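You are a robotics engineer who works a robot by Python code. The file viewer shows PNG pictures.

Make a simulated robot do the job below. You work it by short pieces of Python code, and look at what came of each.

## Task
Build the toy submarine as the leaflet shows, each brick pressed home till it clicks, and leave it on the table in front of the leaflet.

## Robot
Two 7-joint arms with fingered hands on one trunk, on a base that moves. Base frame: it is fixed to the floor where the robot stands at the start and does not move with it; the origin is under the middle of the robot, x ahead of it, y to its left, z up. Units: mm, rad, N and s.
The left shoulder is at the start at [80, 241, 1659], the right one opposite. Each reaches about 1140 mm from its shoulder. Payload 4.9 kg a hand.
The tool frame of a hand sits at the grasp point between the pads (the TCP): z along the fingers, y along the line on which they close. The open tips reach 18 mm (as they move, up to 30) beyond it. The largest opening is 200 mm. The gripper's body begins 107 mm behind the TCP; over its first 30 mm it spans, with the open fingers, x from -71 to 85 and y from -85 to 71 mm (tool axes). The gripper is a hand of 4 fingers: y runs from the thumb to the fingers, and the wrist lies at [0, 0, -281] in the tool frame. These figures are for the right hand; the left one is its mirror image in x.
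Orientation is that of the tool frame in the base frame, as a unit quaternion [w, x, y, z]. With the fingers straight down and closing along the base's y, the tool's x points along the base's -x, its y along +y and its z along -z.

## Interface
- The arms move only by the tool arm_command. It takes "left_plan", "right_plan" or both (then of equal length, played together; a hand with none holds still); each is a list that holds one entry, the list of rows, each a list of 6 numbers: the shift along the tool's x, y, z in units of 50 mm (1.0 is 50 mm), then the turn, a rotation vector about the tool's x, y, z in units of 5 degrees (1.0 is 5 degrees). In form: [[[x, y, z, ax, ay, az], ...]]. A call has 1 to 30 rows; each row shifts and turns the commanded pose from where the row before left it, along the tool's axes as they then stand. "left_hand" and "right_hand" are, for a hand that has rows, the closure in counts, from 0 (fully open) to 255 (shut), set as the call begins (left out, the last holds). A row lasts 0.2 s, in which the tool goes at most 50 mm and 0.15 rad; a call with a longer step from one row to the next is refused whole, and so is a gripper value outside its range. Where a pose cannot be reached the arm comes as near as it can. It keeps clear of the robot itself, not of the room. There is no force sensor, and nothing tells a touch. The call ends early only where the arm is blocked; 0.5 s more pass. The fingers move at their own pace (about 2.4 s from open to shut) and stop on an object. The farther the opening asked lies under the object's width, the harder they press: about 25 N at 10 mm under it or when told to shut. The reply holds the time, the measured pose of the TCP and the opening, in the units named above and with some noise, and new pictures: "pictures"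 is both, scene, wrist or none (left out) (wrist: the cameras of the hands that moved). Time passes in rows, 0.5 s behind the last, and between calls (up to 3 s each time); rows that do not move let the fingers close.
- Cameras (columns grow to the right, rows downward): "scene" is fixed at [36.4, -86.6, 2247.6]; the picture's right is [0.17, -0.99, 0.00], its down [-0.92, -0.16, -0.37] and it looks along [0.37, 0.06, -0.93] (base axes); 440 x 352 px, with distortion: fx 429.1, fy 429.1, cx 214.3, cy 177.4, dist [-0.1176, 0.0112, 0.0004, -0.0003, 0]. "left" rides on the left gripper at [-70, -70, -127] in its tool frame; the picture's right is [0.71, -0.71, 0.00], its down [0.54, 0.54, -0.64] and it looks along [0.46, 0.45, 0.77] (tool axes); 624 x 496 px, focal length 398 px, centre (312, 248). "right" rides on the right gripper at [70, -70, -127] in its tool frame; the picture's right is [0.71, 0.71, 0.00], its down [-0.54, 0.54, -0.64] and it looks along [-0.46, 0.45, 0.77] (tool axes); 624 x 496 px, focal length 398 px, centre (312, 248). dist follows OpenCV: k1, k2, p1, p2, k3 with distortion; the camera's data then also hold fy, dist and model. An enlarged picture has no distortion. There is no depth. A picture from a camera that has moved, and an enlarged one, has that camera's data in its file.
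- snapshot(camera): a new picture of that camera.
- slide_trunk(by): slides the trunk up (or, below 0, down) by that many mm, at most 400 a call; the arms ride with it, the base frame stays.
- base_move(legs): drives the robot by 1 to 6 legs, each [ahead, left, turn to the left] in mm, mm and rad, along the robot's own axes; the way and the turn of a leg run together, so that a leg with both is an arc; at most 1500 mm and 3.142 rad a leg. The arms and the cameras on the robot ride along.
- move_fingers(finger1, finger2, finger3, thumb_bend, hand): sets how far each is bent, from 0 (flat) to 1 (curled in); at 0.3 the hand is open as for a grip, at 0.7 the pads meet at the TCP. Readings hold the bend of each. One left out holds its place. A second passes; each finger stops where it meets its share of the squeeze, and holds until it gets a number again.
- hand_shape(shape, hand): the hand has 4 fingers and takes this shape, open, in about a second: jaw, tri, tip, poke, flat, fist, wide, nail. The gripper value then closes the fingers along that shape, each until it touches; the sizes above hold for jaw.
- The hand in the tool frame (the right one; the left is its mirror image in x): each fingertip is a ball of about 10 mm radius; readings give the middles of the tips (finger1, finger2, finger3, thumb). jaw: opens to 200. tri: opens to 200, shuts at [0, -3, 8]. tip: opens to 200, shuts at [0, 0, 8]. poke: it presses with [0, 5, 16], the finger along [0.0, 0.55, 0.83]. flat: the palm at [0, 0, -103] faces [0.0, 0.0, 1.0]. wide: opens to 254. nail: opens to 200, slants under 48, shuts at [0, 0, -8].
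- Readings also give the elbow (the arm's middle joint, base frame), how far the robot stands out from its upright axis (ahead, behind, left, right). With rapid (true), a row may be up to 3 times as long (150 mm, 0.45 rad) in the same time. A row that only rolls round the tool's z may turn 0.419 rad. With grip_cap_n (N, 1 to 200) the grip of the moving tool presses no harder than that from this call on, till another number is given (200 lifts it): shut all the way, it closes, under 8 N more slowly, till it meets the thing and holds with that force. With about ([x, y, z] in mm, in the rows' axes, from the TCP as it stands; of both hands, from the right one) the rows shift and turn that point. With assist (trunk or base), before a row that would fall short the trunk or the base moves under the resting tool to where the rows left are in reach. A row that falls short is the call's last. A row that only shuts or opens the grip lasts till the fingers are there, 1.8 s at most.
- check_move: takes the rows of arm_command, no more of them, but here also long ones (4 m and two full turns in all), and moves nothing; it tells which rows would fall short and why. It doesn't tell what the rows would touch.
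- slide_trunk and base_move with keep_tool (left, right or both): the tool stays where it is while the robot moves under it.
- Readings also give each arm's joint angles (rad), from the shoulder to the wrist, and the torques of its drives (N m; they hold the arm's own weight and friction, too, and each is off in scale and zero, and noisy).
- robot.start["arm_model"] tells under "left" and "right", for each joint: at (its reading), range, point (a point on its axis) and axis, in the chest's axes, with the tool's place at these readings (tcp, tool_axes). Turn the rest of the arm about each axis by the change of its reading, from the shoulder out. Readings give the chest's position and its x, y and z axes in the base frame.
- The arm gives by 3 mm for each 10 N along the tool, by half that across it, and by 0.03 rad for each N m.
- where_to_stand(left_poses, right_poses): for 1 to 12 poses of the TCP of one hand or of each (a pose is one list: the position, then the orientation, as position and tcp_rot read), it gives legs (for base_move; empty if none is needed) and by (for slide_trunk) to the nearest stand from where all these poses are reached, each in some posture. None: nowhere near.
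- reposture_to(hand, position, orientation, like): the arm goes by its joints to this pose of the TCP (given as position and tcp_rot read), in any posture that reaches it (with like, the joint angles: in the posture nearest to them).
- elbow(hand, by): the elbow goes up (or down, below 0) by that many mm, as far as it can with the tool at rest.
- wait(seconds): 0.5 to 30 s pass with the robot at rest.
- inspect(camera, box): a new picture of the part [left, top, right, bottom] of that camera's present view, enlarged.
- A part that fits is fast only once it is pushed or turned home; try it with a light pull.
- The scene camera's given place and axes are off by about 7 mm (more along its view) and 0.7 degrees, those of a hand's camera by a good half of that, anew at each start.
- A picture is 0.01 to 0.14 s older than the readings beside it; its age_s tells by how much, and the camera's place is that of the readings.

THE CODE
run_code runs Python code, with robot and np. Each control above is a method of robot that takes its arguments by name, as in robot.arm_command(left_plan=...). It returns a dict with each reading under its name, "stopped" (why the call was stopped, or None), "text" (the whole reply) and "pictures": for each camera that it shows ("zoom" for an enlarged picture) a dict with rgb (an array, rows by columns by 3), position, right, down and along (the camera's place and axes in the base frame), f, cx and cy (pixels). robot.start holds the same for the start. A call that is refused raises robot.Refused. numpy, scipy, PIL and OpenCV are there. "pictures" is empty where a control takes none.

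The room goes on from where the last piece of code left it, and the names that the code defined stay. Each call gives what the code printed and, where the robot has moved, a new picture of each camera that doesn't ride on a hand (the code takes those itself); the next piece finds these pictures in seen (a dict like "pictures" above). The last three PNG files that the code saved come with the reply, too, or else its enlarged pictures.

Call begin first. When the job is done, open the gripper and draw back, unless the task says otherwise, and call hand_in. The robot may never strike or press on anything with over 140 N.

Request:
begin()

```text
The code runs in /workdir/runs/start0.
time_s: 0.0
left_position: [584.9, 29.2, 1087.1]
left_tcp_rot: [0.001, 0.0, 1.0, 0.0]
left_width: 199.9
left_shape: jaw
left_bend: [0.3, 0.3, 0.3, 0.3]
left_fingertips: [[-109.8, -0.4, 7.1], [0.4, 109.8, 7.9], [110.0, -0.2, 8.2], [0.0, -110.5, 8.2]]
left_joint angles: [-0.41, 0.288, 0.035, 1.656, -0.002, -1.958, 1.946]
left_joint torques: [0.48, 24.11, -0.39, 10.88, 0.12, 0.02, 0.07]
left_elbow: [233.5, 174.9, 1242.3]
right_position: [461.3, -360.1, 1155.7]
right_tcp_rot: [0.0, 0.0, 1.0, 0.001]
right_width: 200.0
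right_shape: jaw
right_bend: [0.3, 0.3, 0.3, 0.3]
right_fingertips: [[108.2, -1.0, 8.7], [-0.7, 108.3, 7.8], [-109.3, -0.7, 8.3], [-0.3, -108.7, 7.5]]
right_joint angles: [-1.574, -0.71, 1.421, 2.157, 0.763, -1.93, -1.058]
right_joint torques: [-0.42, -14.81, 8.88, 8.65, -0.08, -0.2, 0.05]
right_elbow: [122.6, -523.9, 1314.0]
trunk travel left (down, up): [-677.0, 163.0]
robot x, y, heading: [0.9, 1.6, -0.001]
stands out: [704.0, 305.0, 341.0, 620.0]
chest position: [-28.0, -2.7, 1661.5]
chest axes: [[0.9999, 0.0, 0.0165], [0.0, 1.0, 0.0018], [-0.0165, -0.0018, 0.9999]]
at 0 s; pictures: scene
```

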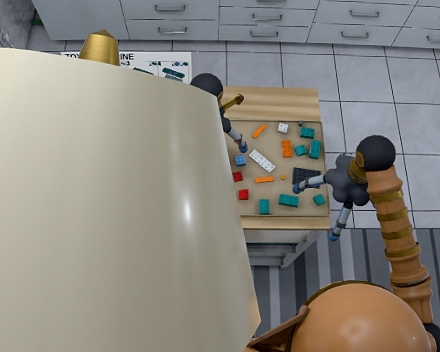

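```python
import json
print({k:(v if k!='pictures' else list(v.keys())) for k,v in robot.start.items() if k!='text'})
from PIL import Image
for c in ['left','right']:
    r=robot.snapshot(camera=c)
    p=r['pictures'][c]
    Image.fromarray(p['rgb']).save(f'{c}.png')
    print({k:v for k,v in p.items() if k!='rgb'})
r=robot.inspect(camera='scene',box=[220,90,340,230])
Image.fromarray(r['pictures']['zoom']['rgb']).save('z.png')
print({k:v for k,v in r['pictures']['zoom'].items() if k!='rgb'})
```

```text
{'stopped': None, 'time_s': 0.0, 'left_position': [584.9, 29.2, 1087.1], 'left_tcp_rot': [0.001, 0.0, 1.0, 0.0], 'left_width': 199.9, 'left_shape': 'jaw', 'left_bend': [0.3, 0.3, 0.3, 0.3], 'left_fingertips': [[-109.8, -0.4, 7.1], [0.4, 109.8, 7.9], [110.0, -0.2, 8.2], [0.0, -110.5, 8.2]], 'left_joint angles': [-0.41, 0.288, 0.035, 1.656, -0.002, -1.958, 1.946], 'left_joint torques': [0.48, 24.11, -0.39, 10.88, 0.12, 0.02, 0.07], 'left_elbow': [233.5, 174.9, 1242.3], 'right_position': [461.3, -360.1, 1155.7], 'right_tcp_rot': [0.0, 0.0, 1.0, 0.001], 'right_width': 200.0, 'right_shape': 'jaw', 'right_bend': [0.3, 0.3, 0.3, 0.3], 'right_fingertips': [[108.2, -1.0, 8.7], [-0.7, 108.3, 7.8], [-109.3, -0.7, 8.3], [-0.3, -108.7, 7.5]], 'right_joint angles': [-1.574, -0.71, 1.421, 2.157, 0.763, -1.93, -1.058], 'right_joint torques': [-0.42, -14.81, 8.88, 8.65, -0.08, -0.2, 0.05], 'right_elbow': [122.6, -523.9, 1314.0], 'trunk travel left (down, up)': [-677.0, 163.0], 'robot x, y, heading': [0.9, 1.6, -0.001], 'stands out': [704.0, 305.0, 341.0, 620.0], 'chest position': [-28.0, -2.7, 1661.5], 'chest axes': [[0.9999, 0.0, 0.0165], [0.0, 1.0, 0.0018], [-0.0165, -0.0018, 0.9999]], 'pictures': ['scene', 'right', 'left'], 'arm_model': {'left': {'at': [-0.40945, 0.2885, 0.03526, 1.65702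, -0.00244, -1.95913, 1.94587], 'range': [[-1.8675, 1.8675], [-1.15192, 2.16421], [-2.56563, 2.56563], [0.03491, 2.56563], [-2.86234, 2.86234], [-2.00713, 2.00713], [-3.00197, 3.00197]], 'point': [[109.2, 244.0, 105.5], [107.4, 243.8, -4.8], [140.2, 228.4, -134.0], [254.1, 178.0, -424.2], [382.8, 127.4, -416.4], [627.8, 32.7, -317.6], [625.6, 32.4, -387.5]], 'axis': [[0.0165, 0.0018, 0.9999], [-0.3981, -0.9173, 0.0082], [-0.2451, 0.115, 0.9626], [-0.3666, -0.9302, 0.0177], [-0.873, 0.3374, -0.3521], [-0.3659, -0.9305, 0.0155], [0.0321, 0.004, 0.9995]], 'slides': [False, False, False, False, False, False, False], 'tcp': [618.8, 31.6, -598.1], 'tool_axes': [[-0.9995, -0.0001, 0.0321], [-0.0002, 1.0, -0.004], [-0.0321, -0.004, -0.9995]]}, 'right': {'at': [-1.57464, -0.70948, 1.4207, 2.15775, 0.76288, -1.93016, -1.05802], 'range': [[-1.8675, 1.8675], [-1.15192, 2.16421], [-2.56563, 2.56563], [0.03491, 2.56563], [-2.86234, 2.86234], [-2.00713, 2.00713], [-3.00197, 3.00197]], 'point': [[109.2, -237.8, 106.3], [107.4, -238.0, -4.0], [106.0, -325.6, -105.6], [143.7, -525.1, -347.5], [275.3, -484.3, -333.3], [507.4, -355.4, -242.2], [505.1, -355.5, -312.1]], 'axis': [[-0.0165, -0.0018, -0.9999], [0.9999, 0.0039, -0.0165], [-0.01, -0.6528, -0.7575], [0.1632, -0.7484, 0.6428], [0.827, 0.4591, 0.3246], [0.4897, -0.8717, -0.0147], [-0.0323, -0.0012, -0.9995]], 'slides': [False, False, False, False, False, False, False], 'tcp': [498.3, -355.8, -522.7], 'tool_axes': [[-0.9995, 0.0007, 0.0323], [0.0007, 1.0, -0.0012], [-0.0323, -0.0012, -0.9995]]}}}
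{'position': array([ 652.6,  -41.9, 1212.7]), 'right': array([-0.7058, -0.7084, -0.0014]), 'down': array([-0.5434,  0.5401,  0.6427]), 'along': array([-0.4545,  0.4543, -0.7662]), 'f': 398.4, 'cx': 312.0, 'cy': 248.0, 'age_s': 0.02}
{'position': array([ 391.4, -429.6, 1282.7]), 'right': array([-7.070e-01,  7.072e-01, -1.000e-04]), 'down': array([0.5407, 0.5408, 0.6443]), 'along': array([ 0.4557,  0.4556, -0.7647]), 'f': 398.4, 'cx': 312.0, 'cy': 248.0, 'age_s': 0.046}
{'position': array([  36.4,  -86.6, 2247.6]), 'right': array([ 0.1678, -0.9858,  0.    ]), 'down': array([-0.9157, -0.1558, -0.3704]), 'along': array([ 0.3651,  0.0621, -0.9289]), 'f': 1059.3, 'cx': 55.2, 'cy': 219.1, 'age_s': 0.049}
at 0 s; pictures: left.png, right.png, z.png
```

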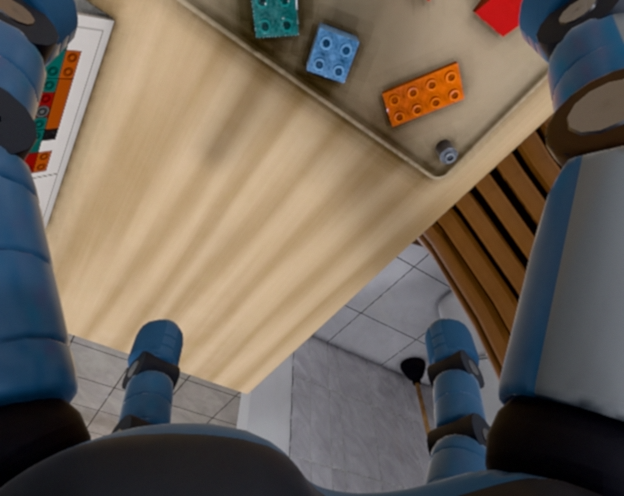

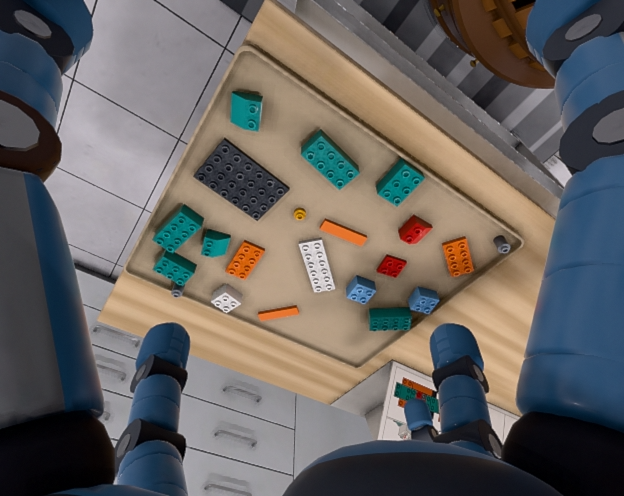

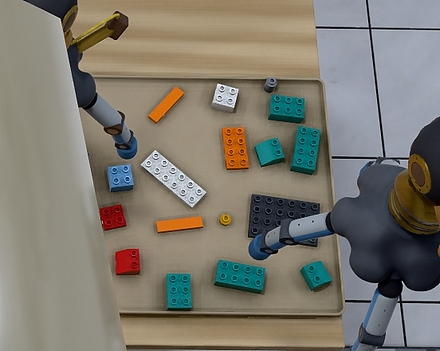

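```python
import cv2
from scipy.spatial.transform import Rotation as Rot
def ray(p,u,v):
    d=p['along']+p['right']*(u-p['cx'])/p['f']+p['down']*(v-p['cy'])/p['f']
    return np.array(p['position'],float), d/np.linalg.norm(d)
def tri(*obs):
    A=np.zeros((3,3));b=np.zeros(3)
    for p,u,v in obs:
        o,d=ray(p,u,v);M=np.eye(3)-np.outer(d,d);A+=M;b+=M@o
    x=np.linalg.solve(A,b)
    res=[np.linalg.norm(np.cross(x-ray(*o)[0],ray(*o)[1])) for o in obs]
    return x,res
def onz(p,u,v,z):
    o,d=ray(p,u,v);return o+d*(z-o[2])/d[2]
def proj(p,X):
    d=np.asarray(X,float)-p['position'];zz=d@p['along']
    return np.stack([p['cx']+p['f']*(d@p['right'])/zz,p['cy']+p['f']*(d@p['down'])/zz],-1)
def snap(c,name=None):
    r=robot.snapshot(camera=c);p=r['pictures'][c]
    if name: Image.fromarray(p['rgb']).save(name)
    return p
def zoom(c,box,name=None):
    r=robot.inspect(camera=c,box=[int(b) for b in box]);p=r['pictures']['zoom']
    if name: Image.fromarray(p['rgb']).save(name)
    return p
L0=snap('left');R0=snap('right')
print(tri((L0,447,152),(R0,503,244)))
print(tri((L0,424,94),(R0,458,256)))
print(tri((L0,333,52),(R0,424,298)))
print(tri((L0,437,178),(R0,524,245)))
z=zoom('scene',[50,30,230,110],'z.png')
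print(z['rgb'].shape)
print(robot.start['text'] if 'text' in robot.start else '')
```

```text
(array([448.9820196 , -12.2301623 , 876.55734069]), [np.float64(1.6879023982840387), np.float64(1.6879023982840704)])
(array([504.32124809, -27.49436156, 868.22439507]), [np.float64(2.261725641286199), np.float64(2.2617256412861226)])
(array([584.16390996,   4.11342642, 873.78460759]), [np.float64(2.188194725503988), np.float64(2.1881947255040473)])
(array([430.73277753,  10.12122596, 874.96267842]), [np.float64(1.0214889583871851), np.float64(1.0214889583870699)])
(351, 440, 3)
time_s: 0.0
left_position: [584.9, 29.2, 1087.1]
left_tcp_rot: [0.001, 0.0, 1.0, 0.0]
left_width: 199.9
left_shape: jaw
left_bend: [0.3, 0.3, 0.3, 0.3]
left_fingertips: [[-109.8, -0.4, 7.1], [0.4, 109.8, 7.9], [110.0, -0.2, 8.2], [0.0, -110.5, 8.2]]
left_joint angles: [-0.41, 0.288, 0.035, 1.656, -0.002, -1.958, 1.946]
left_joint torques: [0.48, 24.11, -0.39, 10.88, 0.12, 0.02, 0.07]
left_elbow: [233.5, 174.9, 1242.3]
right_position: [461.3, -360.1, 1155.7]
right_tcp_rot: [0.0, 0.0, 1.0, 0.001]
right_width: 200.0
right_shape: jaw
right_bend: [0.3, 0.3, 0.3, 0.3]
right_fingertips: [[108.2, -1.0, 8.7], [-0.7, 108.3, 7.8], [-109.3, -0.7, 8.3], [-0.3, -108.7, 7.5]]
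right_joint angles: [-1.574, -0.71, 1.421, 2.157, 0.763, -1.93, -1.058]
right_joint torques: [-0.42, -14.81, 8.88, 8.65, -0.08, -0.2, 0.05]
right_elbow: [122.6, -523.9, 1314.0]
trunk travel left (down, up): [-677.0, 163.0]
robot x, y, heading: [0.9, 1.6, -0.001]
stands out: [704.0, 305.0, 341.0, 620.0]
chest position: [-28.0, -2.7, 1661.5]
chest axes: [[0.9999, 0.0, 0.0165], [0.0, 1.0, 0.0018], [-0.0165, -0.0018, 0.9999]]
at 0 s; pictures: z.png
```

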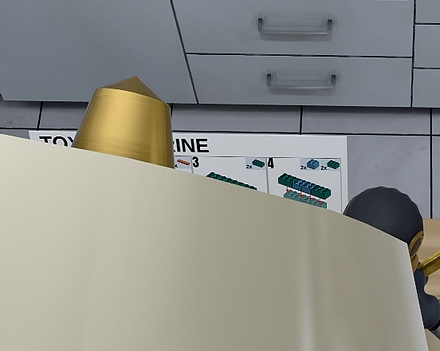

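```python
def q2R(q): return Rot.from_quat([q[1],q[2],q[3],q[0]]).as_matrix()
def R2q(R):
    q=Rot.from_matrix(R).as_quat();return [float(q[3]),float(q[0]),float(q[1]),float(q[2])]
RD=np.diag([-1.,1,-1])
def Rz(a): return Rot.from_euler('z',a,degrees=True).as_matrix()
def Rx(a): return Rot.from_euler('x',a,degrees=True).as_matrix()
def Ry(a): return Rot.from_euler('y',a,degrees=True).as_matrix()
def down(yaw): return Rz(yaw)@RD
last=dict(robot.start)
def upd(r):
    global last
    for k,v in r.items():
        if k not in('pictures','text'): last[k]=v
    if r.get('stopped'): print('STOPPED:',r['stopped'])
    return r
def pose(h): return np.array(last[h+'_position'],float),q2R(last[h+'_tcp_rot'])
cmd={h:pose(h) for h in('left','right')}
def mkrows(p0,R0,p1,R1,step=40,astep=0.13,nmin=1):
    rv=Rot.from_matrix(R0.T@R1).as_rotvec()
    n=int(max(nmin,np.ceil(np.linalg.norm(p1-p0)/step),np.ceil(np.linalg.norm(rv)/astep)))
    rows=[];R=R0.copy()
    for i in range(n):
        d=R.T@((p1-p0)/n)
        rows.append([float(x) for x in list(d/50)+list(np.degrees(rv/n)/5)])
        R=R@Rot.from_rotvec(rv/n).as_matrix()
    return rows
def go(h,p=None,R=None,step=40,astep=0.13,grip=None,cap=None,pad=0,quiet=False,**kw):
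    p0,R0=cmd[h]
    p1=p0 if p is None else np.array(p,float);R1=R0 if R is None else R
    rows=mkrows(p0,R0,p1,R1,step,astep)+[[0.]*6]*pad
    ok=True
    for i in range(0,len(rows),30):
        a={h+'_plan':[rows[i:i+30]]}
        if grip is not None: a[h+'_hand']=int(grip)
        if cap is not None: a['grip_cap_n']=cap
        a.update(kw)
        r=upd(robot.arm_command(**a))
        if r.get('stopped'):
            ok=False;print(r['text'][-600:]);break
    cmd[h]=(p1,R1) if ok else pose(h)
    pm,Rm=pose(h)
    if not quiet: print(h,'at',pm,'err',np.round(pm-p1,1),'rot err',np.round(np.degrees(Rot.from_matrix(Rm@R1.T).as_rotvec()),2),'w',last[h+'_width'])
    return r
def check(h,p,R):
    rows=mkrows(*cmd[h],np.array(p,float),R,50,0.15)
    if len(rows)>30: rows=mkrows(*cmd[h],np.array(p,float),R,200,0.6)
    r=robot.check_move(**{h+'_plan':[rows]});print(r['text'])
np.set_printoptions(suppress=True,precision=2)
check('left',[560,250,1130],down(-135))
go('left',[585,60,1130])
r=go('left',[560,250,1130],down(-135))
print(r['text'])
L1=snap('left');Image.fromarray(L1['rgb'][::-1,::-1]).save('l.png')
```

```text
every row is in reach
left fingertips at the last pose, as now bent (base frame): [[482.0, 172.0, 1120.0], [638.0, 172.0, 1119.0], [638.0, 328.0, 1119.0], [482.0, 328.0, 1119.0]]
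left at [ 584.8   59.5 1129. ] err [-0.2 -0.5 -1. ] rot err [-0.11 -0.34 -0.23] w 199.9
left at [ 560.3  250.  1128. ] err [ 0.3  0.  -2. ] rot err [-0.11 -0.04 -0.23] w 199.9
time_s: 7.3
left_position: [560.3, 250.0, 1128.0]
left_tcp_rot: [0.001, 0.925, 0.381, 0.0]
left_width: 199.9
left_shape: jaw
left_bend: [0.3, 0.3, 0.3, 0.3]
left_fingertips: [[-109.8, -0.4, 7.1], [0.4, 109.8, 7.9], [110.0, -0.2, 8.2], [0.0, -110.5, 8.2]]
left_joint angles: [-1.019, 0.496, 1.349, 1.902, -0.531, -1.981, -1.312]
left_joint torques: [0.07, 16.82, -4.78, 9.58, 0.15, 0.04, 0.12]
left_elbow: [231.7, 73.3, 1270.0]
right_position: [460.0, -357.7, 1156.7]
right_tcp_rot: [0.0, 0.0, 1.0, 0.002]
right_width: 200.0
right_shape: jaw
right_bend: [0.3, 0.3, 0.3, 0.3]
right_fingertips: [[108.2, -1.0, 8.7], [-0.7, 108.3, 7.8], [-109.3, -0.7, 8.3], [-0.3, -108.7, 7.5]]
right_joint angles: [-1.574, -0.707, 1.421, 2.159, 0.761, -1.93, -1.059]
right_joint torques: [0.02, -15.33, 8.83, 8.53, -0.01, -0.19, 0.0]
right_elbow: [121.5, -525.6, 1316.2]
left joints allow a turn about the tool's z of: [1.571, -5.061]
trunk travel left (down, up): [-677.0, 163.0]
robot x, y, heading: [0.9, 1.6, -0.001]
stands out: [653.0, 305.0, 346.0, 619.0]
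chest position: [-27.3, -2.5, 1662.4]
chest axes: [[0.9999, 0.0, 0.0165], [0.0, 1.0, 0.0015], [-0.0165, -0.0015, 0.9999]]
at 7 s; pictures: scene, l.png
```

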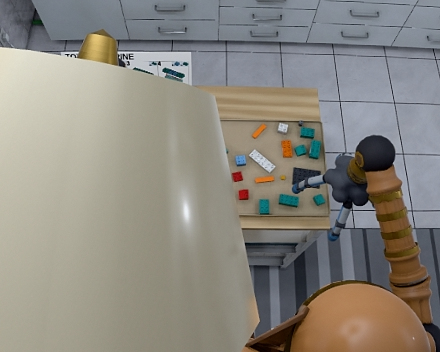

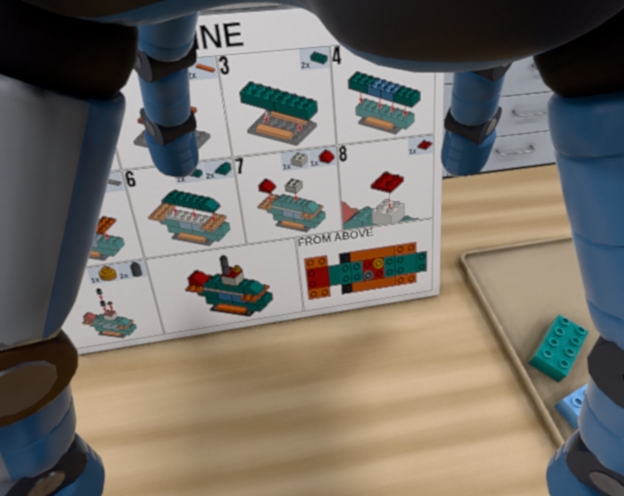

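```python
r=go('left',[540,370,1170],down(-135))
r=upd(robot.hand_shape(shape='wide',hand='left'));print(r['left_fingertips'])
L2=snap('left');Image.fromarray(L2['rgb'][::-1,::-1]).save('l.png')
```

```text
left at [ 542.   370.4 1167.7] err [ 2.   0.4 -2.3] rot err [-0.15  0.06  0.03] w 199.9
[[-137.4, 0.6, -7.8], [0.3, 138.3, -8.3], [138.3, 0.2, -8.3], [-0.4, -136.7, -11.0]]
at 10 s; pictures: scene, l.png
```

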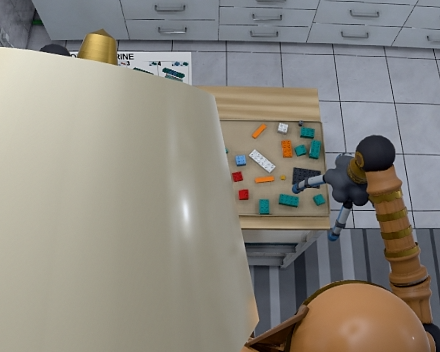

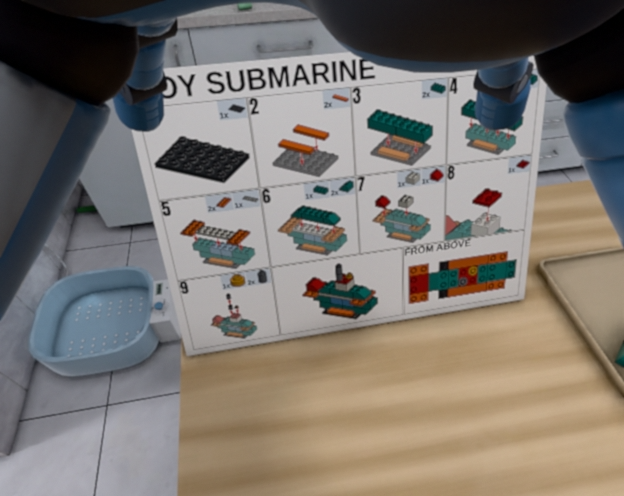

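```python
def zf(c,box,name,flip=True,scale=1):
    # box given in the flipped (180 deg turned) picture
    l,t,r_,b=box
    if flip: box=[624-r_,496-b,624-l,496-t]
    p=zoom(c,box)
    im=p['rgb'][::-1,::-1] if flip else p['rgb']
    im=Image.fromarray(im)
    if scale!=1: im=im.resize((int(im.width*scale),int(im.height*scale)),Image.LANCZOS)
    im.save(name);return p
z1=zf('left',[140,90,260,190],'a.png',scale=1.5)
z2=zf('left',[245,85,360,185],'b.png',scale=1.5)
z3=zf('left',[345,75,460,175],'c.png',scale=1.5)
def fl(u,v): return 623-u,495-v
print(tri((L1,*fl(439,295)),(L2,*fl(524,300))))
print(tri((L1,*fl(219,55)),(L2,*fl(350,88))))
print(tri((L1,*fl(159,337)),(L2,*fl(281,334))))
```

```text
(array([715.3 ,  99.93, 866.46]), [np.float64(1.0311861840747671), np.float64(1.0311861840746506)])
(array([ 818.6 ,  330.19, 1093.49]), [np.float64(1.6197428635654245), np.float64(1.619742863565349)])
(array([654.46, 402.7 , 887.3 ]), [np.float64(1.198493923615579), np.float64(1.198493923615505)])
at 10 s; pictures: a.png, b.png, c.png
```

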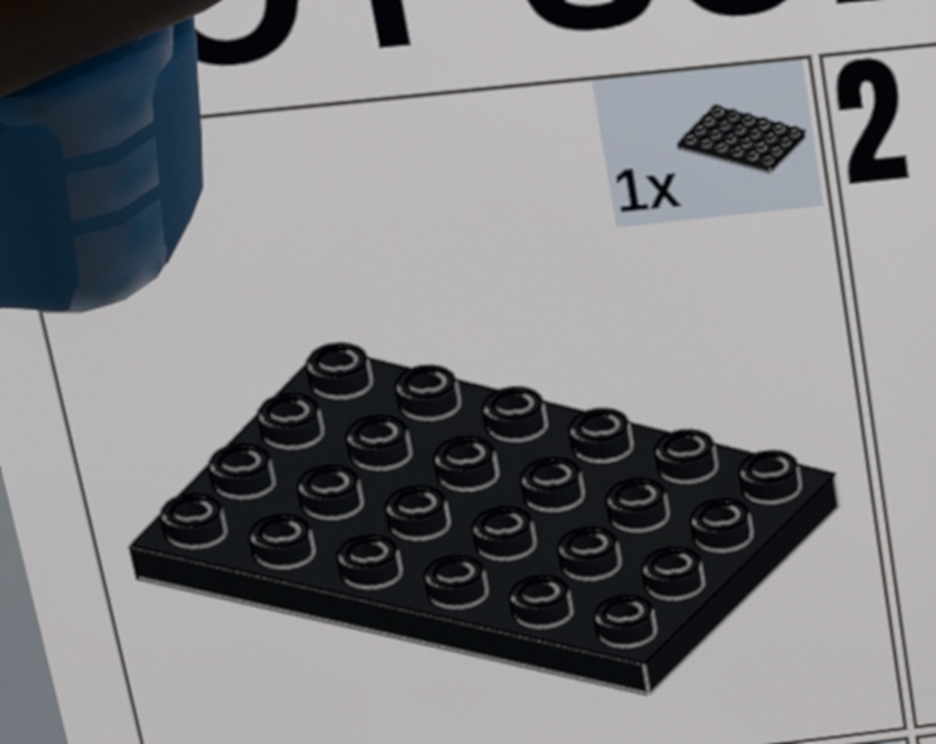

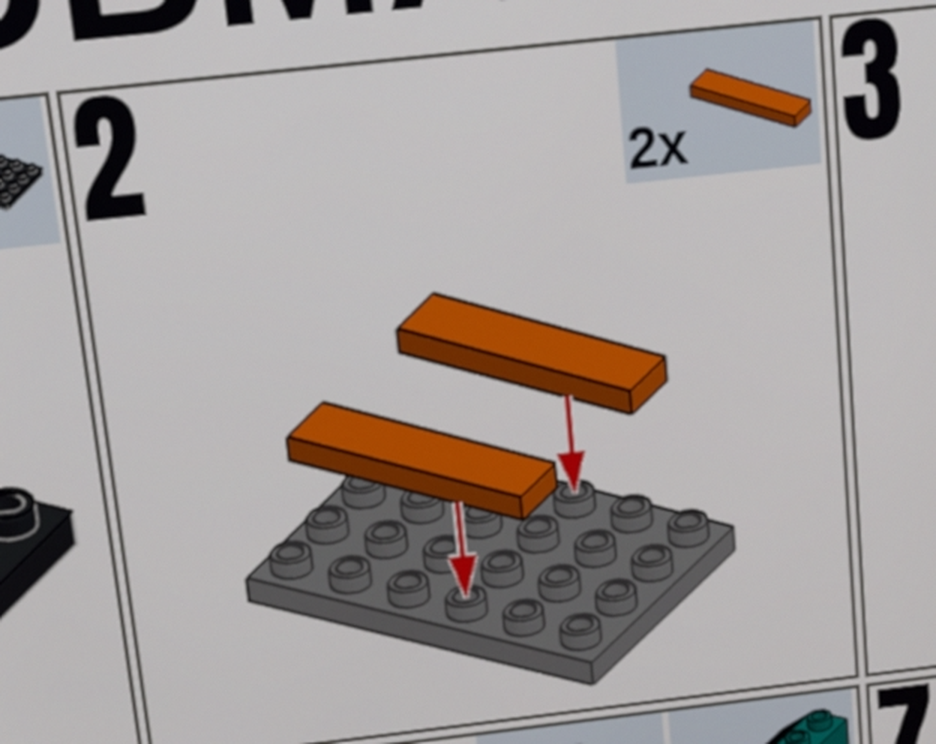

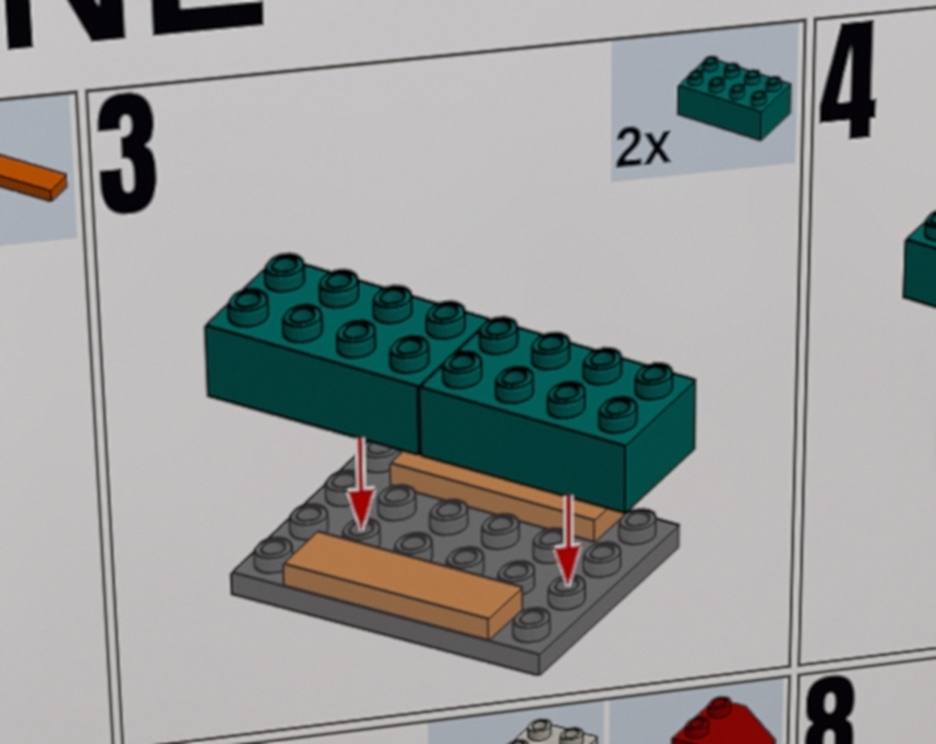

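```python
z5=zf('left',[160,185,275,280],'a.png',scale=1.5)
z6=zf('left',[255,172,365,268],'b.png',scale=1.5)
z7=zf('left',[348,160,455,255],'c.png',scale=1.5)
```

```text
at 10 s; pictures: a.png, b.png, c.png
```

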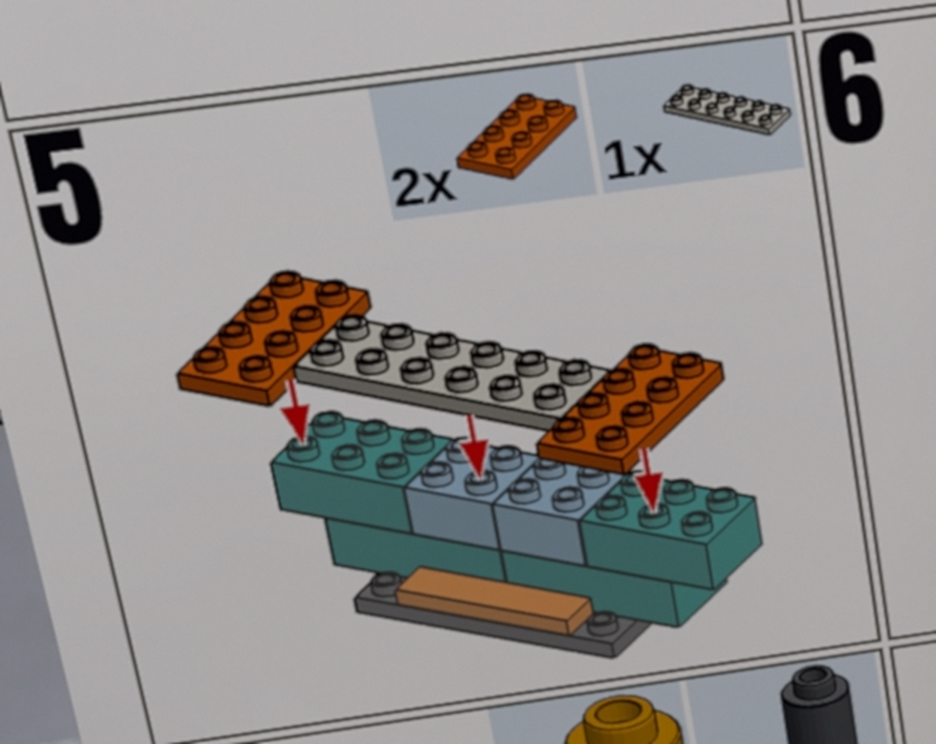

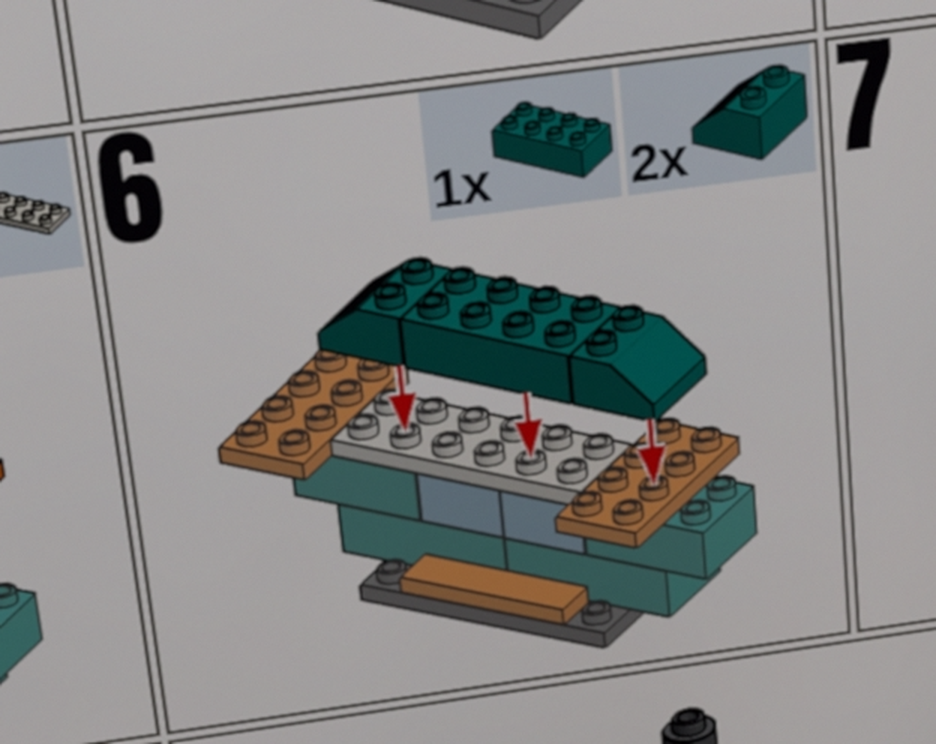

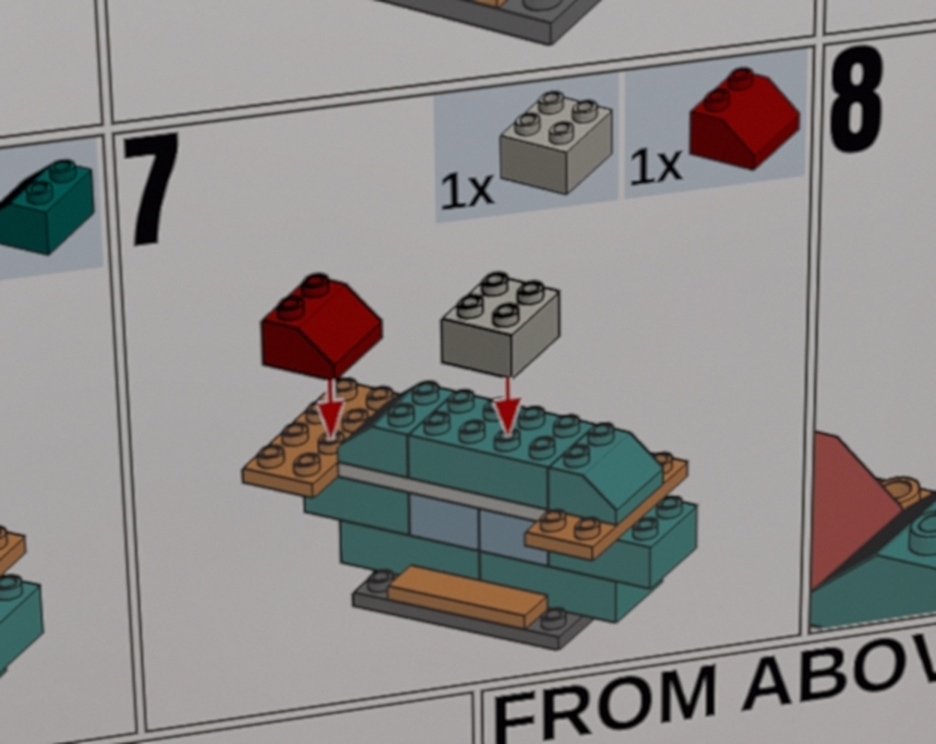

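```python
z8=zf('left',[435,150,540,240],'a.png',scale=1.5)
z9=zf('left',[175,262,285,355],'b.png',scale=1.5)
z10=zf('left',[285,245,395,335],'c.png',scale=1.5)
```

```text
at 10 s; pictures: a.png, b.png, c.png
```

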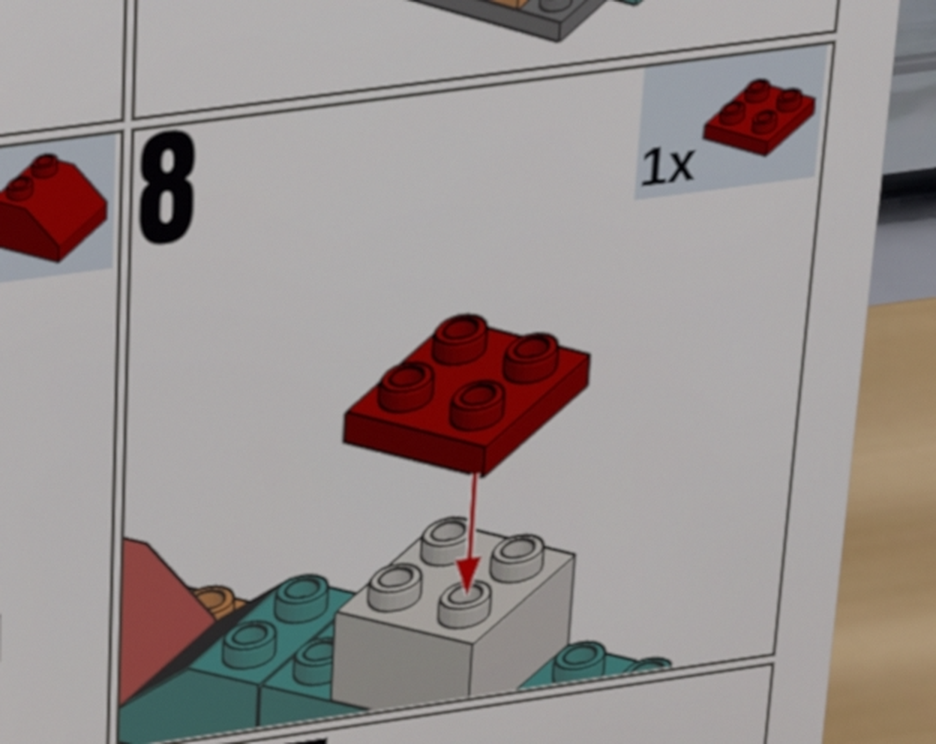

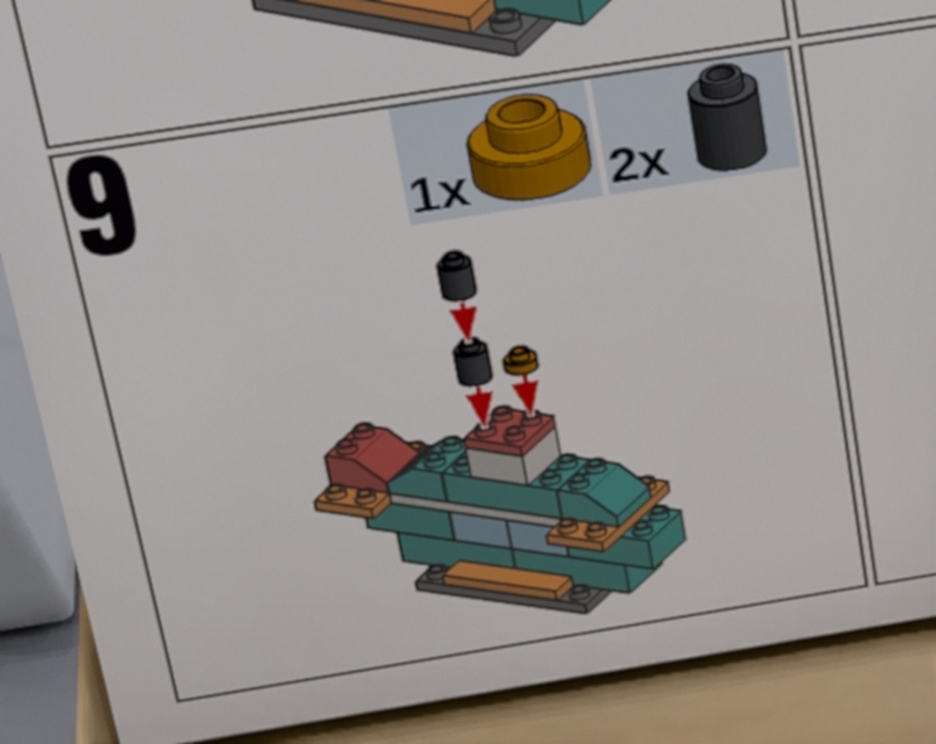

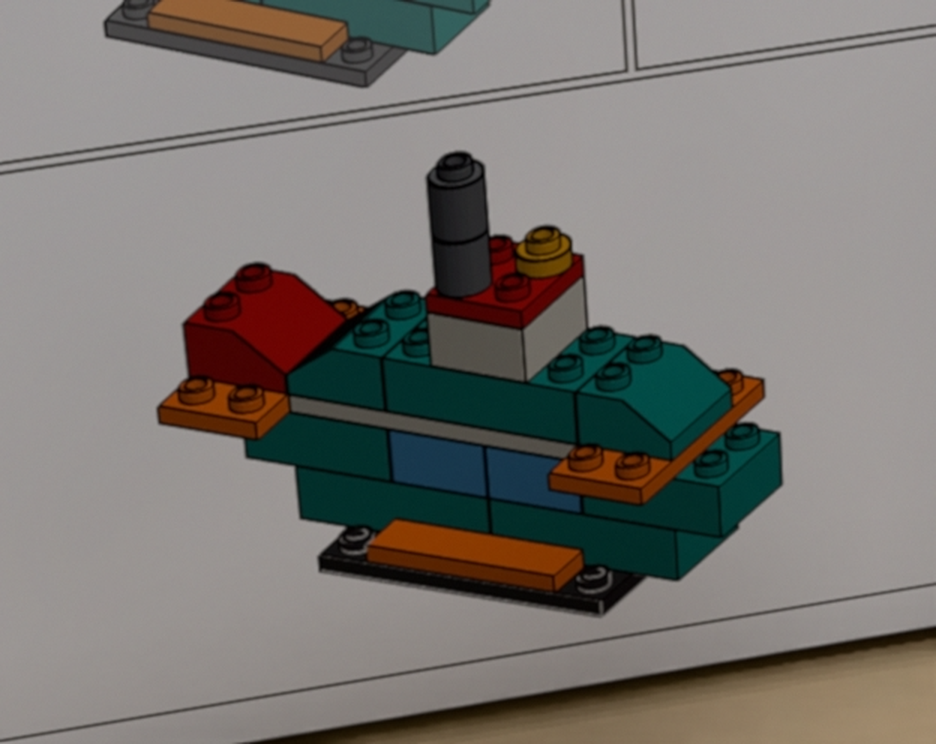

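```python
z11=zf('left',[398,228,532,325],'a.png',scale=1.5)
r=go('left',[560,230,1190],down(-135))
L3=snap('left');Image.fromarray(L3['rgb'][::-1,::-1]).save('l.png')
```

```text
left at [ 560.9  228.8 1187.6] err [ 0.9 -1.2 -2.4] rot err [-0.21 -0.09  0.03] w 253.4
at 11 s; pictures: scene, a.png, l.png
```

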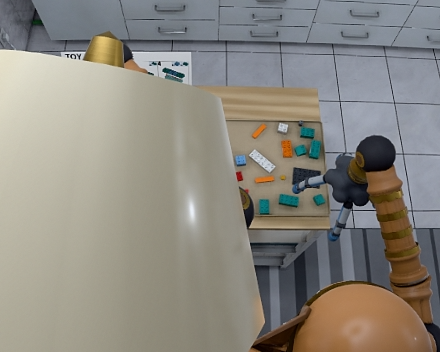

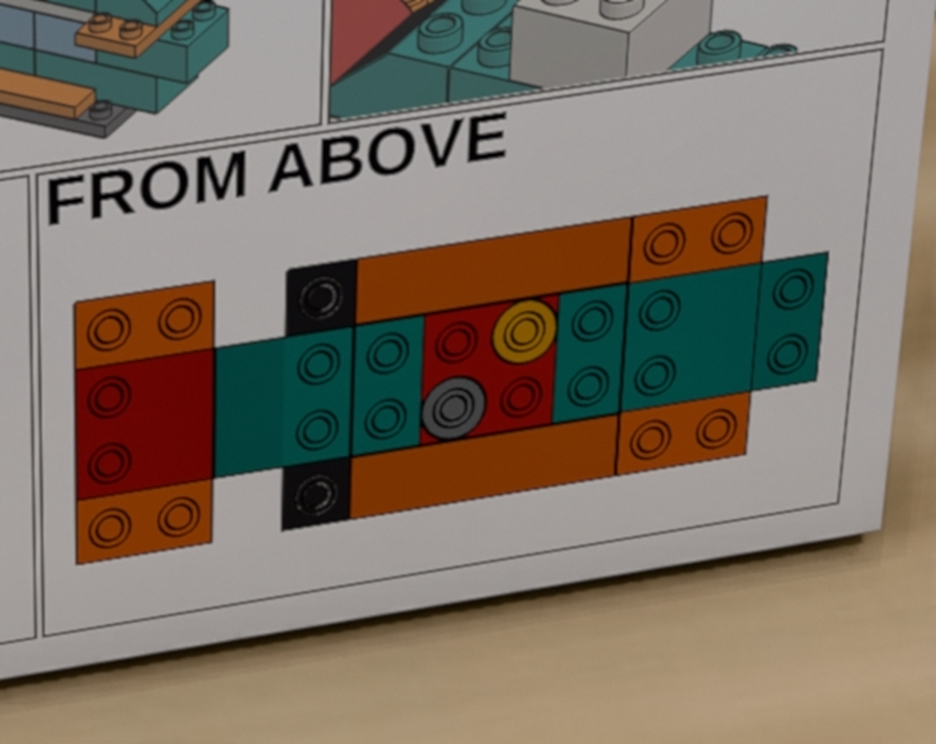

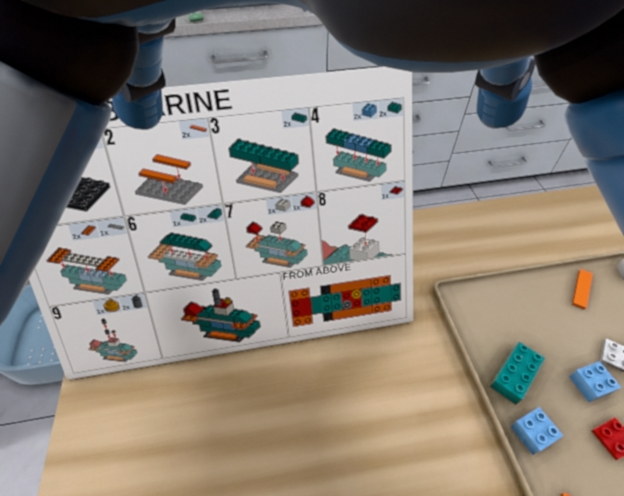

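```python
z4=zf('left',[303,92,415,192],'a.png',scale=1.5)
zt=zf('right',[90,120,510,460],'b.png',scale=2)
print(tri((L3,*fl(413,321)),(L2,*fl(524,300))))
print(tri((L3,*fl(68,378)),(L2,*fl(187,356))))
print(tri((L3,*fl(437,283)),(L2,*fl(541,258))))
print(onz(L3,*fl(42,470),860),onz(L2,*fl(180,490),860),onz(L2,*fl(182,360),860))
print(onz(L1,*fl(500,173),860),onz(L0,247,393,860),onz(L0,70,335,860),onz(L0,420,238,860),onz(L0,550,120,860))
```

```text
(array([719.17,  96.07, 859.76]), [np.float64(0.7272329560696854), np.float64(0.7272329560695421)])
(array([646.48, 514.87, 852.51]), [np.float64(0.8842836099862749), np.float64(0.884283609986187)])
(array([774.98,  57.34, 870.76]), [np.float64(2.6313422227093115), np.float64(2.6313422227092826)])
[549.17 499.44 860.  ] [508.49 492.15 860.  ] [637.21 516.89 860.  ]
[943.84 -44.56 860.  ] [296.54 466.18 860.  ] [571.09 523.86 860.  ] [367.73  70.17 860.  ] [398.43 -93.5  860.  ]
at 11 s; pictures: a.png, b.png
```

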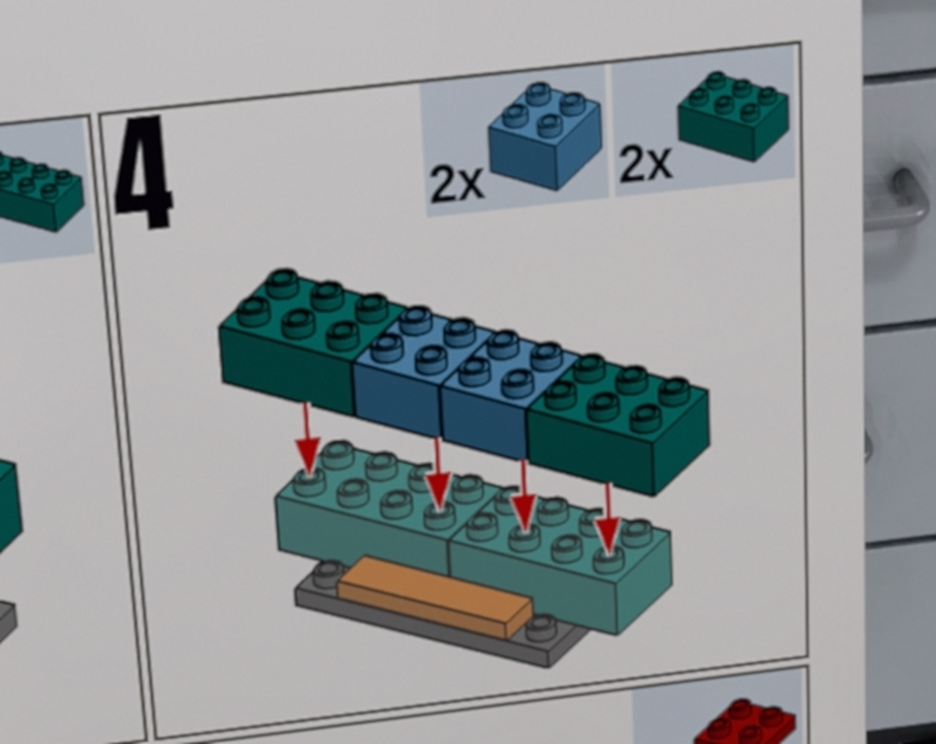

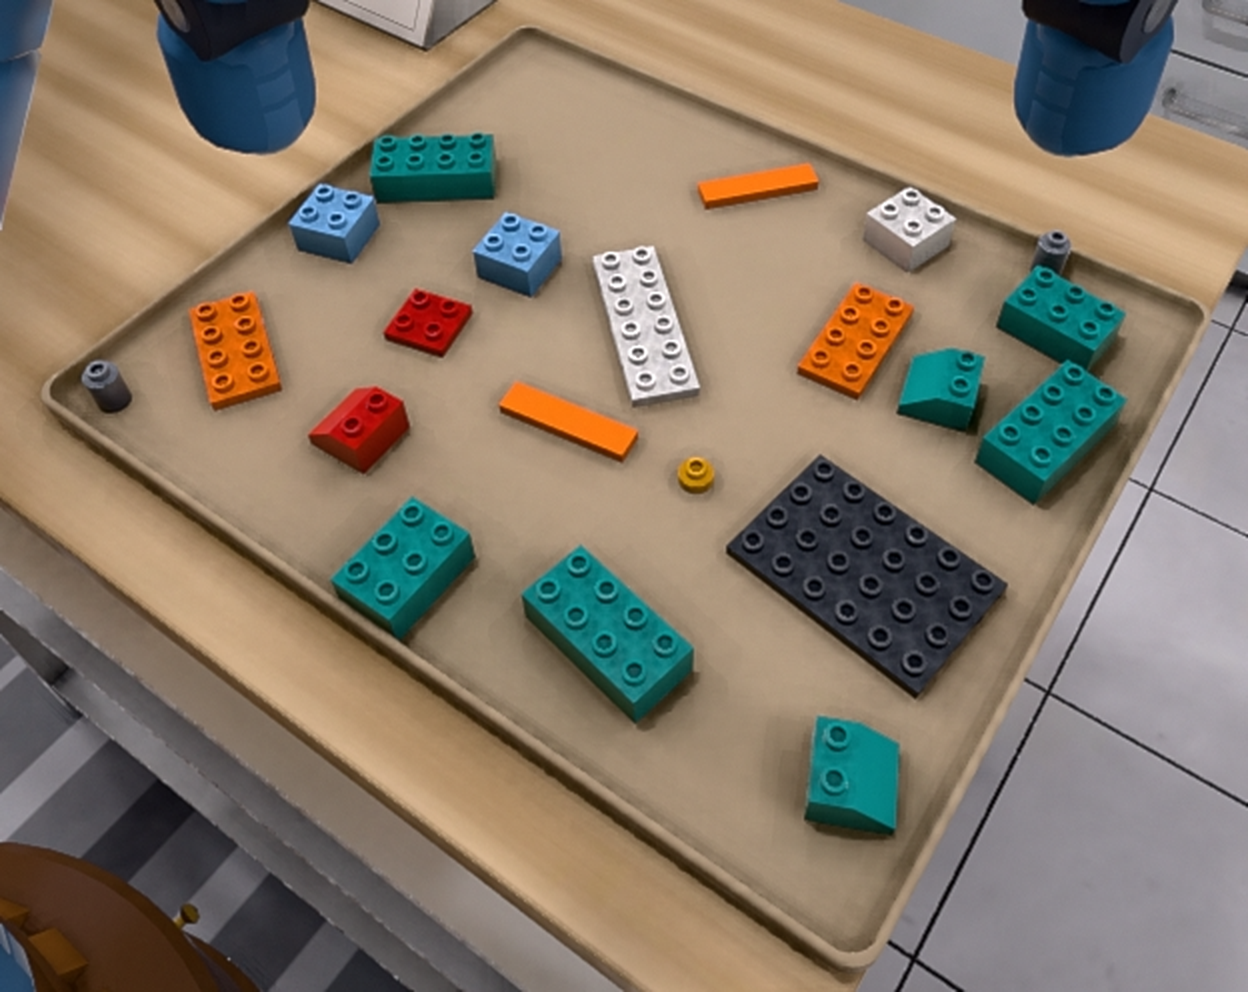

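```python
import time,datetime
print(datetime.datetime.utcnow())
def grip(h,g,cap=None,n=1):
    a={h+'_plan':[[[0.]*6]*n],h+'_hand':int(g)}
    if cap is not None:a['grip_cap_n']=cap
    r=upd(robot.arm_command(**a));return r
r=upd(robot.hand_shape(shape='tip',hand='right'));print(r['text'])
for g in [100,160,190,210,230,255]:
    r=grip('right',g);print(g,r['right_width'],r['right_fingertips'],r['right_bend'],r['time_s'])
    if g==210: p=snap('right');Image.fromarray(p['rgb'][::-1,::-1]).save('a.png')
r=upd(robot.hand_shape(shape='nail',hand='right'))
for g in [100,160,180,190,200,210,220,230,240,255]:
    r=grip('right',g);print(g,r['right_width'],r['right_fingertips'],r['right_bend'],r['time_s'])
    if g==210: p=snap('right');Image.fromarray(p['rgb'][::-1,::-1]).save('b.png')
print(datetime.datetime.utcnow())
```

```text
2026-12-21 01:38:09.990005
time_s: 12.2
left_position: [561.2, 229.3, 1186.9]
left_tcp_rot: [0.001, 0.924, 0.383, -0.001]
left_width: 253.4
left_shape: wide
left_bend: [0.11, 0.11, 0.11, 0.0]
left_fingertips: [[-138.4, 0.1, -9.5], [-0.1, 138.3, -9.0], [138.5, -0.4, -9.4], [0.0, -137.1, -12.1]]
left_joint angles: [-1.054, 1.033, 1.672, 1.97, -1.045, -1.703, -1.698]
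left_joint torques: [0.17, 23.47, -8.51, 5.28, -0.13, 0.01, 0.05]
left_elbow: [304.4, -73.1, 1426.8]
right_position: [460.0, -357.7, 1156.7]
right_tcp_rot: [0.0, 0.0, 1.0, 0.002]
right_width: 200.0
right_shape: tip
right_bend: [0.0, 0.3, 0.0, 0.3]
right_fingertips: [[144.7, -0.2, -11.2], [-0.7, 108.3, 7.8], [-144.7, -0.2, -11.9], [-0.3, -108.7, 7.5]]
right_joint angles: [-1.574, -0.705, 1.421, 2.161, 0.761, -1.932, -1.058]
right_joint torques: [-0.04, -14.58, 8.85, 9.09, -0.08, -0.2, 0.03]
right_elbow: [119.9, -526.1, 1317.0]
trunk travel left (down, up): [-677.0, 163.0]
robot x, y, heading: [0.9, 1.6, -0.001]
stands out: [675.0, 305.0, 346.0, 619.0]
chest position: [-26.2, -3.1, 1661.0]
chest axes: [[0.9999, -0.0001, 0.0163], [0.0, 1.0, 0.0019], [-0.0163, -0.0019, 0.9999]]
100 121.2 [[144.5, 0.7, -12.8], [0.1, 71.2, 8.1], [-144.2, -0.1, -13.2], [0.2, -70.0, 8.1]] [0.0, 0.46, 0.0, 0.46] 15.1
160 76.2 [[146.2, 0.5, -13.3], [-0.2, 47.4, 9.0], [-145.7, 0.1, -13.0], [0.0, -46.7, 7.6]] [0.0, 0.55, 0.0, 0.55] 16.6
190 51.8 [[141.5, -0.5, -9.7], [0.1, 34.4, 7.5], [-144.7, -0.4, -12.5], [0.3, -34.8, 7.6]] [0.0, 0.6, 0.0, 0.59] 18.3
210 34.8 [[143.8, 0.2, -10.8], [0.4, 27.0, 7.7], [-146.8, 0.0, -13.8], [-0.1, -27.0, 8.5]] [0.0, 0.63, 0.0, 0.63] 19.4
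230 20.1 [[145.5, 0.3, -12.7], [0.1, 20.1, 7.6], [-140.3, -0.3, -8.0], [0.5, -19.4, 7.7]] [0.0, 0.66, 0.0, 0.66] 20.7
255 0.0 [[140.5, -0.4, -8.0], [0.0, 7.7, 8.1], [-135.9, 0.5, -4.5], [0.1, -6.0, 8.5]] [0.0, 0.7, 0.1, 0.7] 22.0
100 121.6 [[143.6, -0.7, -11.8], [0.1, 69.4, 7.8], [-145.9, 0.3, -13.2], [0.2, -70.5, 8.0]] [0.0, 0.46, 0.0, 0.46] 25.2
160 74.2 [[145.5, -0.4, -12.7], [0.1, 46.9, 8.6], [-145.9, 0.3, -13.2], [-0.5, -46.5, 7.1]] [0.0, 0.55, 0.0, 0.55] 27.1
180 44.6 [[137.3, -0.2, -4.5], [-0.2, 28.5, -6.7], [-137.3, 0.0, -5.3], [-0.3, -32.6, -1.9]] [0.1, 0.68, 0.1, 0.55] 28.4
190 51.4 [[142.3, -0.5, -9.2], [0.5, 35.4, -5.9], [-142.0, -0.1, -9.2], [-0.4, -35.8, -6.5]] [0.0, 0.64, 0.0, 0.53] 29.2
200 40.1 [[138.6, -0.2, -5.1], [-0.3, 23.3, -11.9], [-140.1, -0.3, -8.4], [0.1, -27.9, -10.0]] [0.03, 0.72, 0.0, 0.57] 30.3
210 33.5 [[138.2, 0.0, -6.9], [-0.2, 23.7, -9.7], [-143.4, -0.2, -9.4], [0.3, -24.6, -9.1]] [0.0, 0.71, 0.0, 0.58] 31.2
220 27.6 [[145.5, -0.1, -13.0], [-0.7, 20.8, -9.3], [-141.9, 0.1, -10.5], [-0.2, -21.8, -8.8]] [0.0, 0.71, 0.0, 0.59] 32.1
230 20.4 [[143.2, 0.4, -9.5], [0.5, 19.2, -9.5], [-146.1, -0.2, -13.3], [0.3, -19.9, -8.5]] [0.0, 0.72, 0.0, 0.61] 33.2
240 11.8 [[144.8, 0.3, -12.2], [-0.1, 13.1, -10.6], [-143.6, 0.2, -11.0], [1.0, -14.2, -8.7]] [0.0, 0.74, 0.0, 0.62] 34.5
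255 0.0 [[135.7, -0.2, -3.1], [-0.2, 6.8, -9.1], [-138.4, -0.2, -6.2], [-0.2, -6.4, -9.1]] [0.11, 0.76, 0.02, 0.89] 35.6
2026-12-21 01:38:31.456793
at 36 s; pictures: scene, a.png, b.png
```

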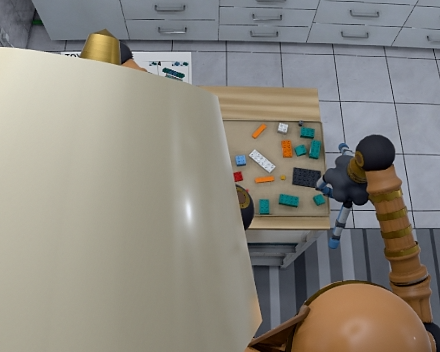

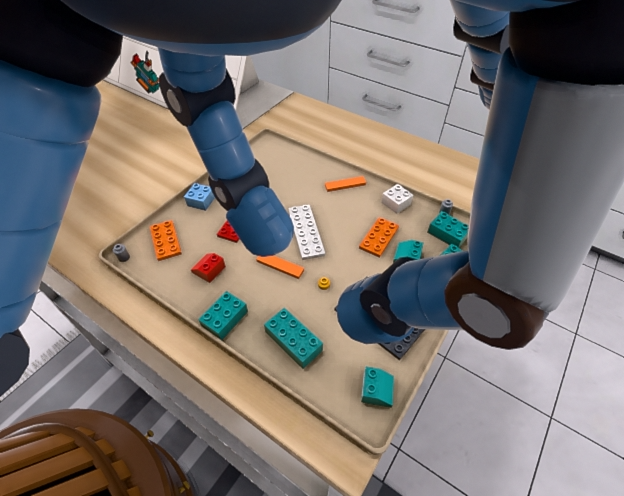

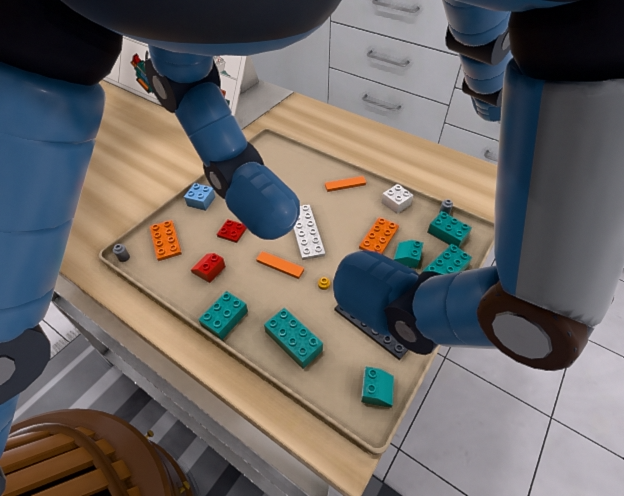

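```python
grip('right',210)
go('right',[560,-200,1120],down(-20))
check('left',[400,150,1200],down(-190))
go('left',[400,150,1200],down(-190))
print(last['left_joint angles'],last['right_joint angles'])
p=snap('left');Image.fromarray(p['rgb'][::-1,::-1]).save('a.png')
print(proj(p,pose('right')[0]))
```

```text
right at [ 525.2 -263.4 1131.2] err [-34.8 -63.4  11.2] rot err [ 0.35 -0.64  6.11] w 34.8
every row is in reach
left fingertips at the last pose, as now bent (base frame): [[265.0, 175.0, 1207.0], [376.0, 15.0, 1207.0], [537.0, 126.0, 1206.0], [425.0, 285.0, 1209.0]]
left at [ 399.5  147.9 1197.6] err [-0.5 -2.1 -2.4] rot err [ 0.09 -0.24 -0.21] w 253.4
[-1.538, 1.054, 1.897, 2.363, -0.998, -1.737, -2.618] [-1.906, -0.517, 1.625, 2.009, 0.574, -1.977, -0.806]
[199.77 473.66]
at 41 s; pictures: scene, a.png
```

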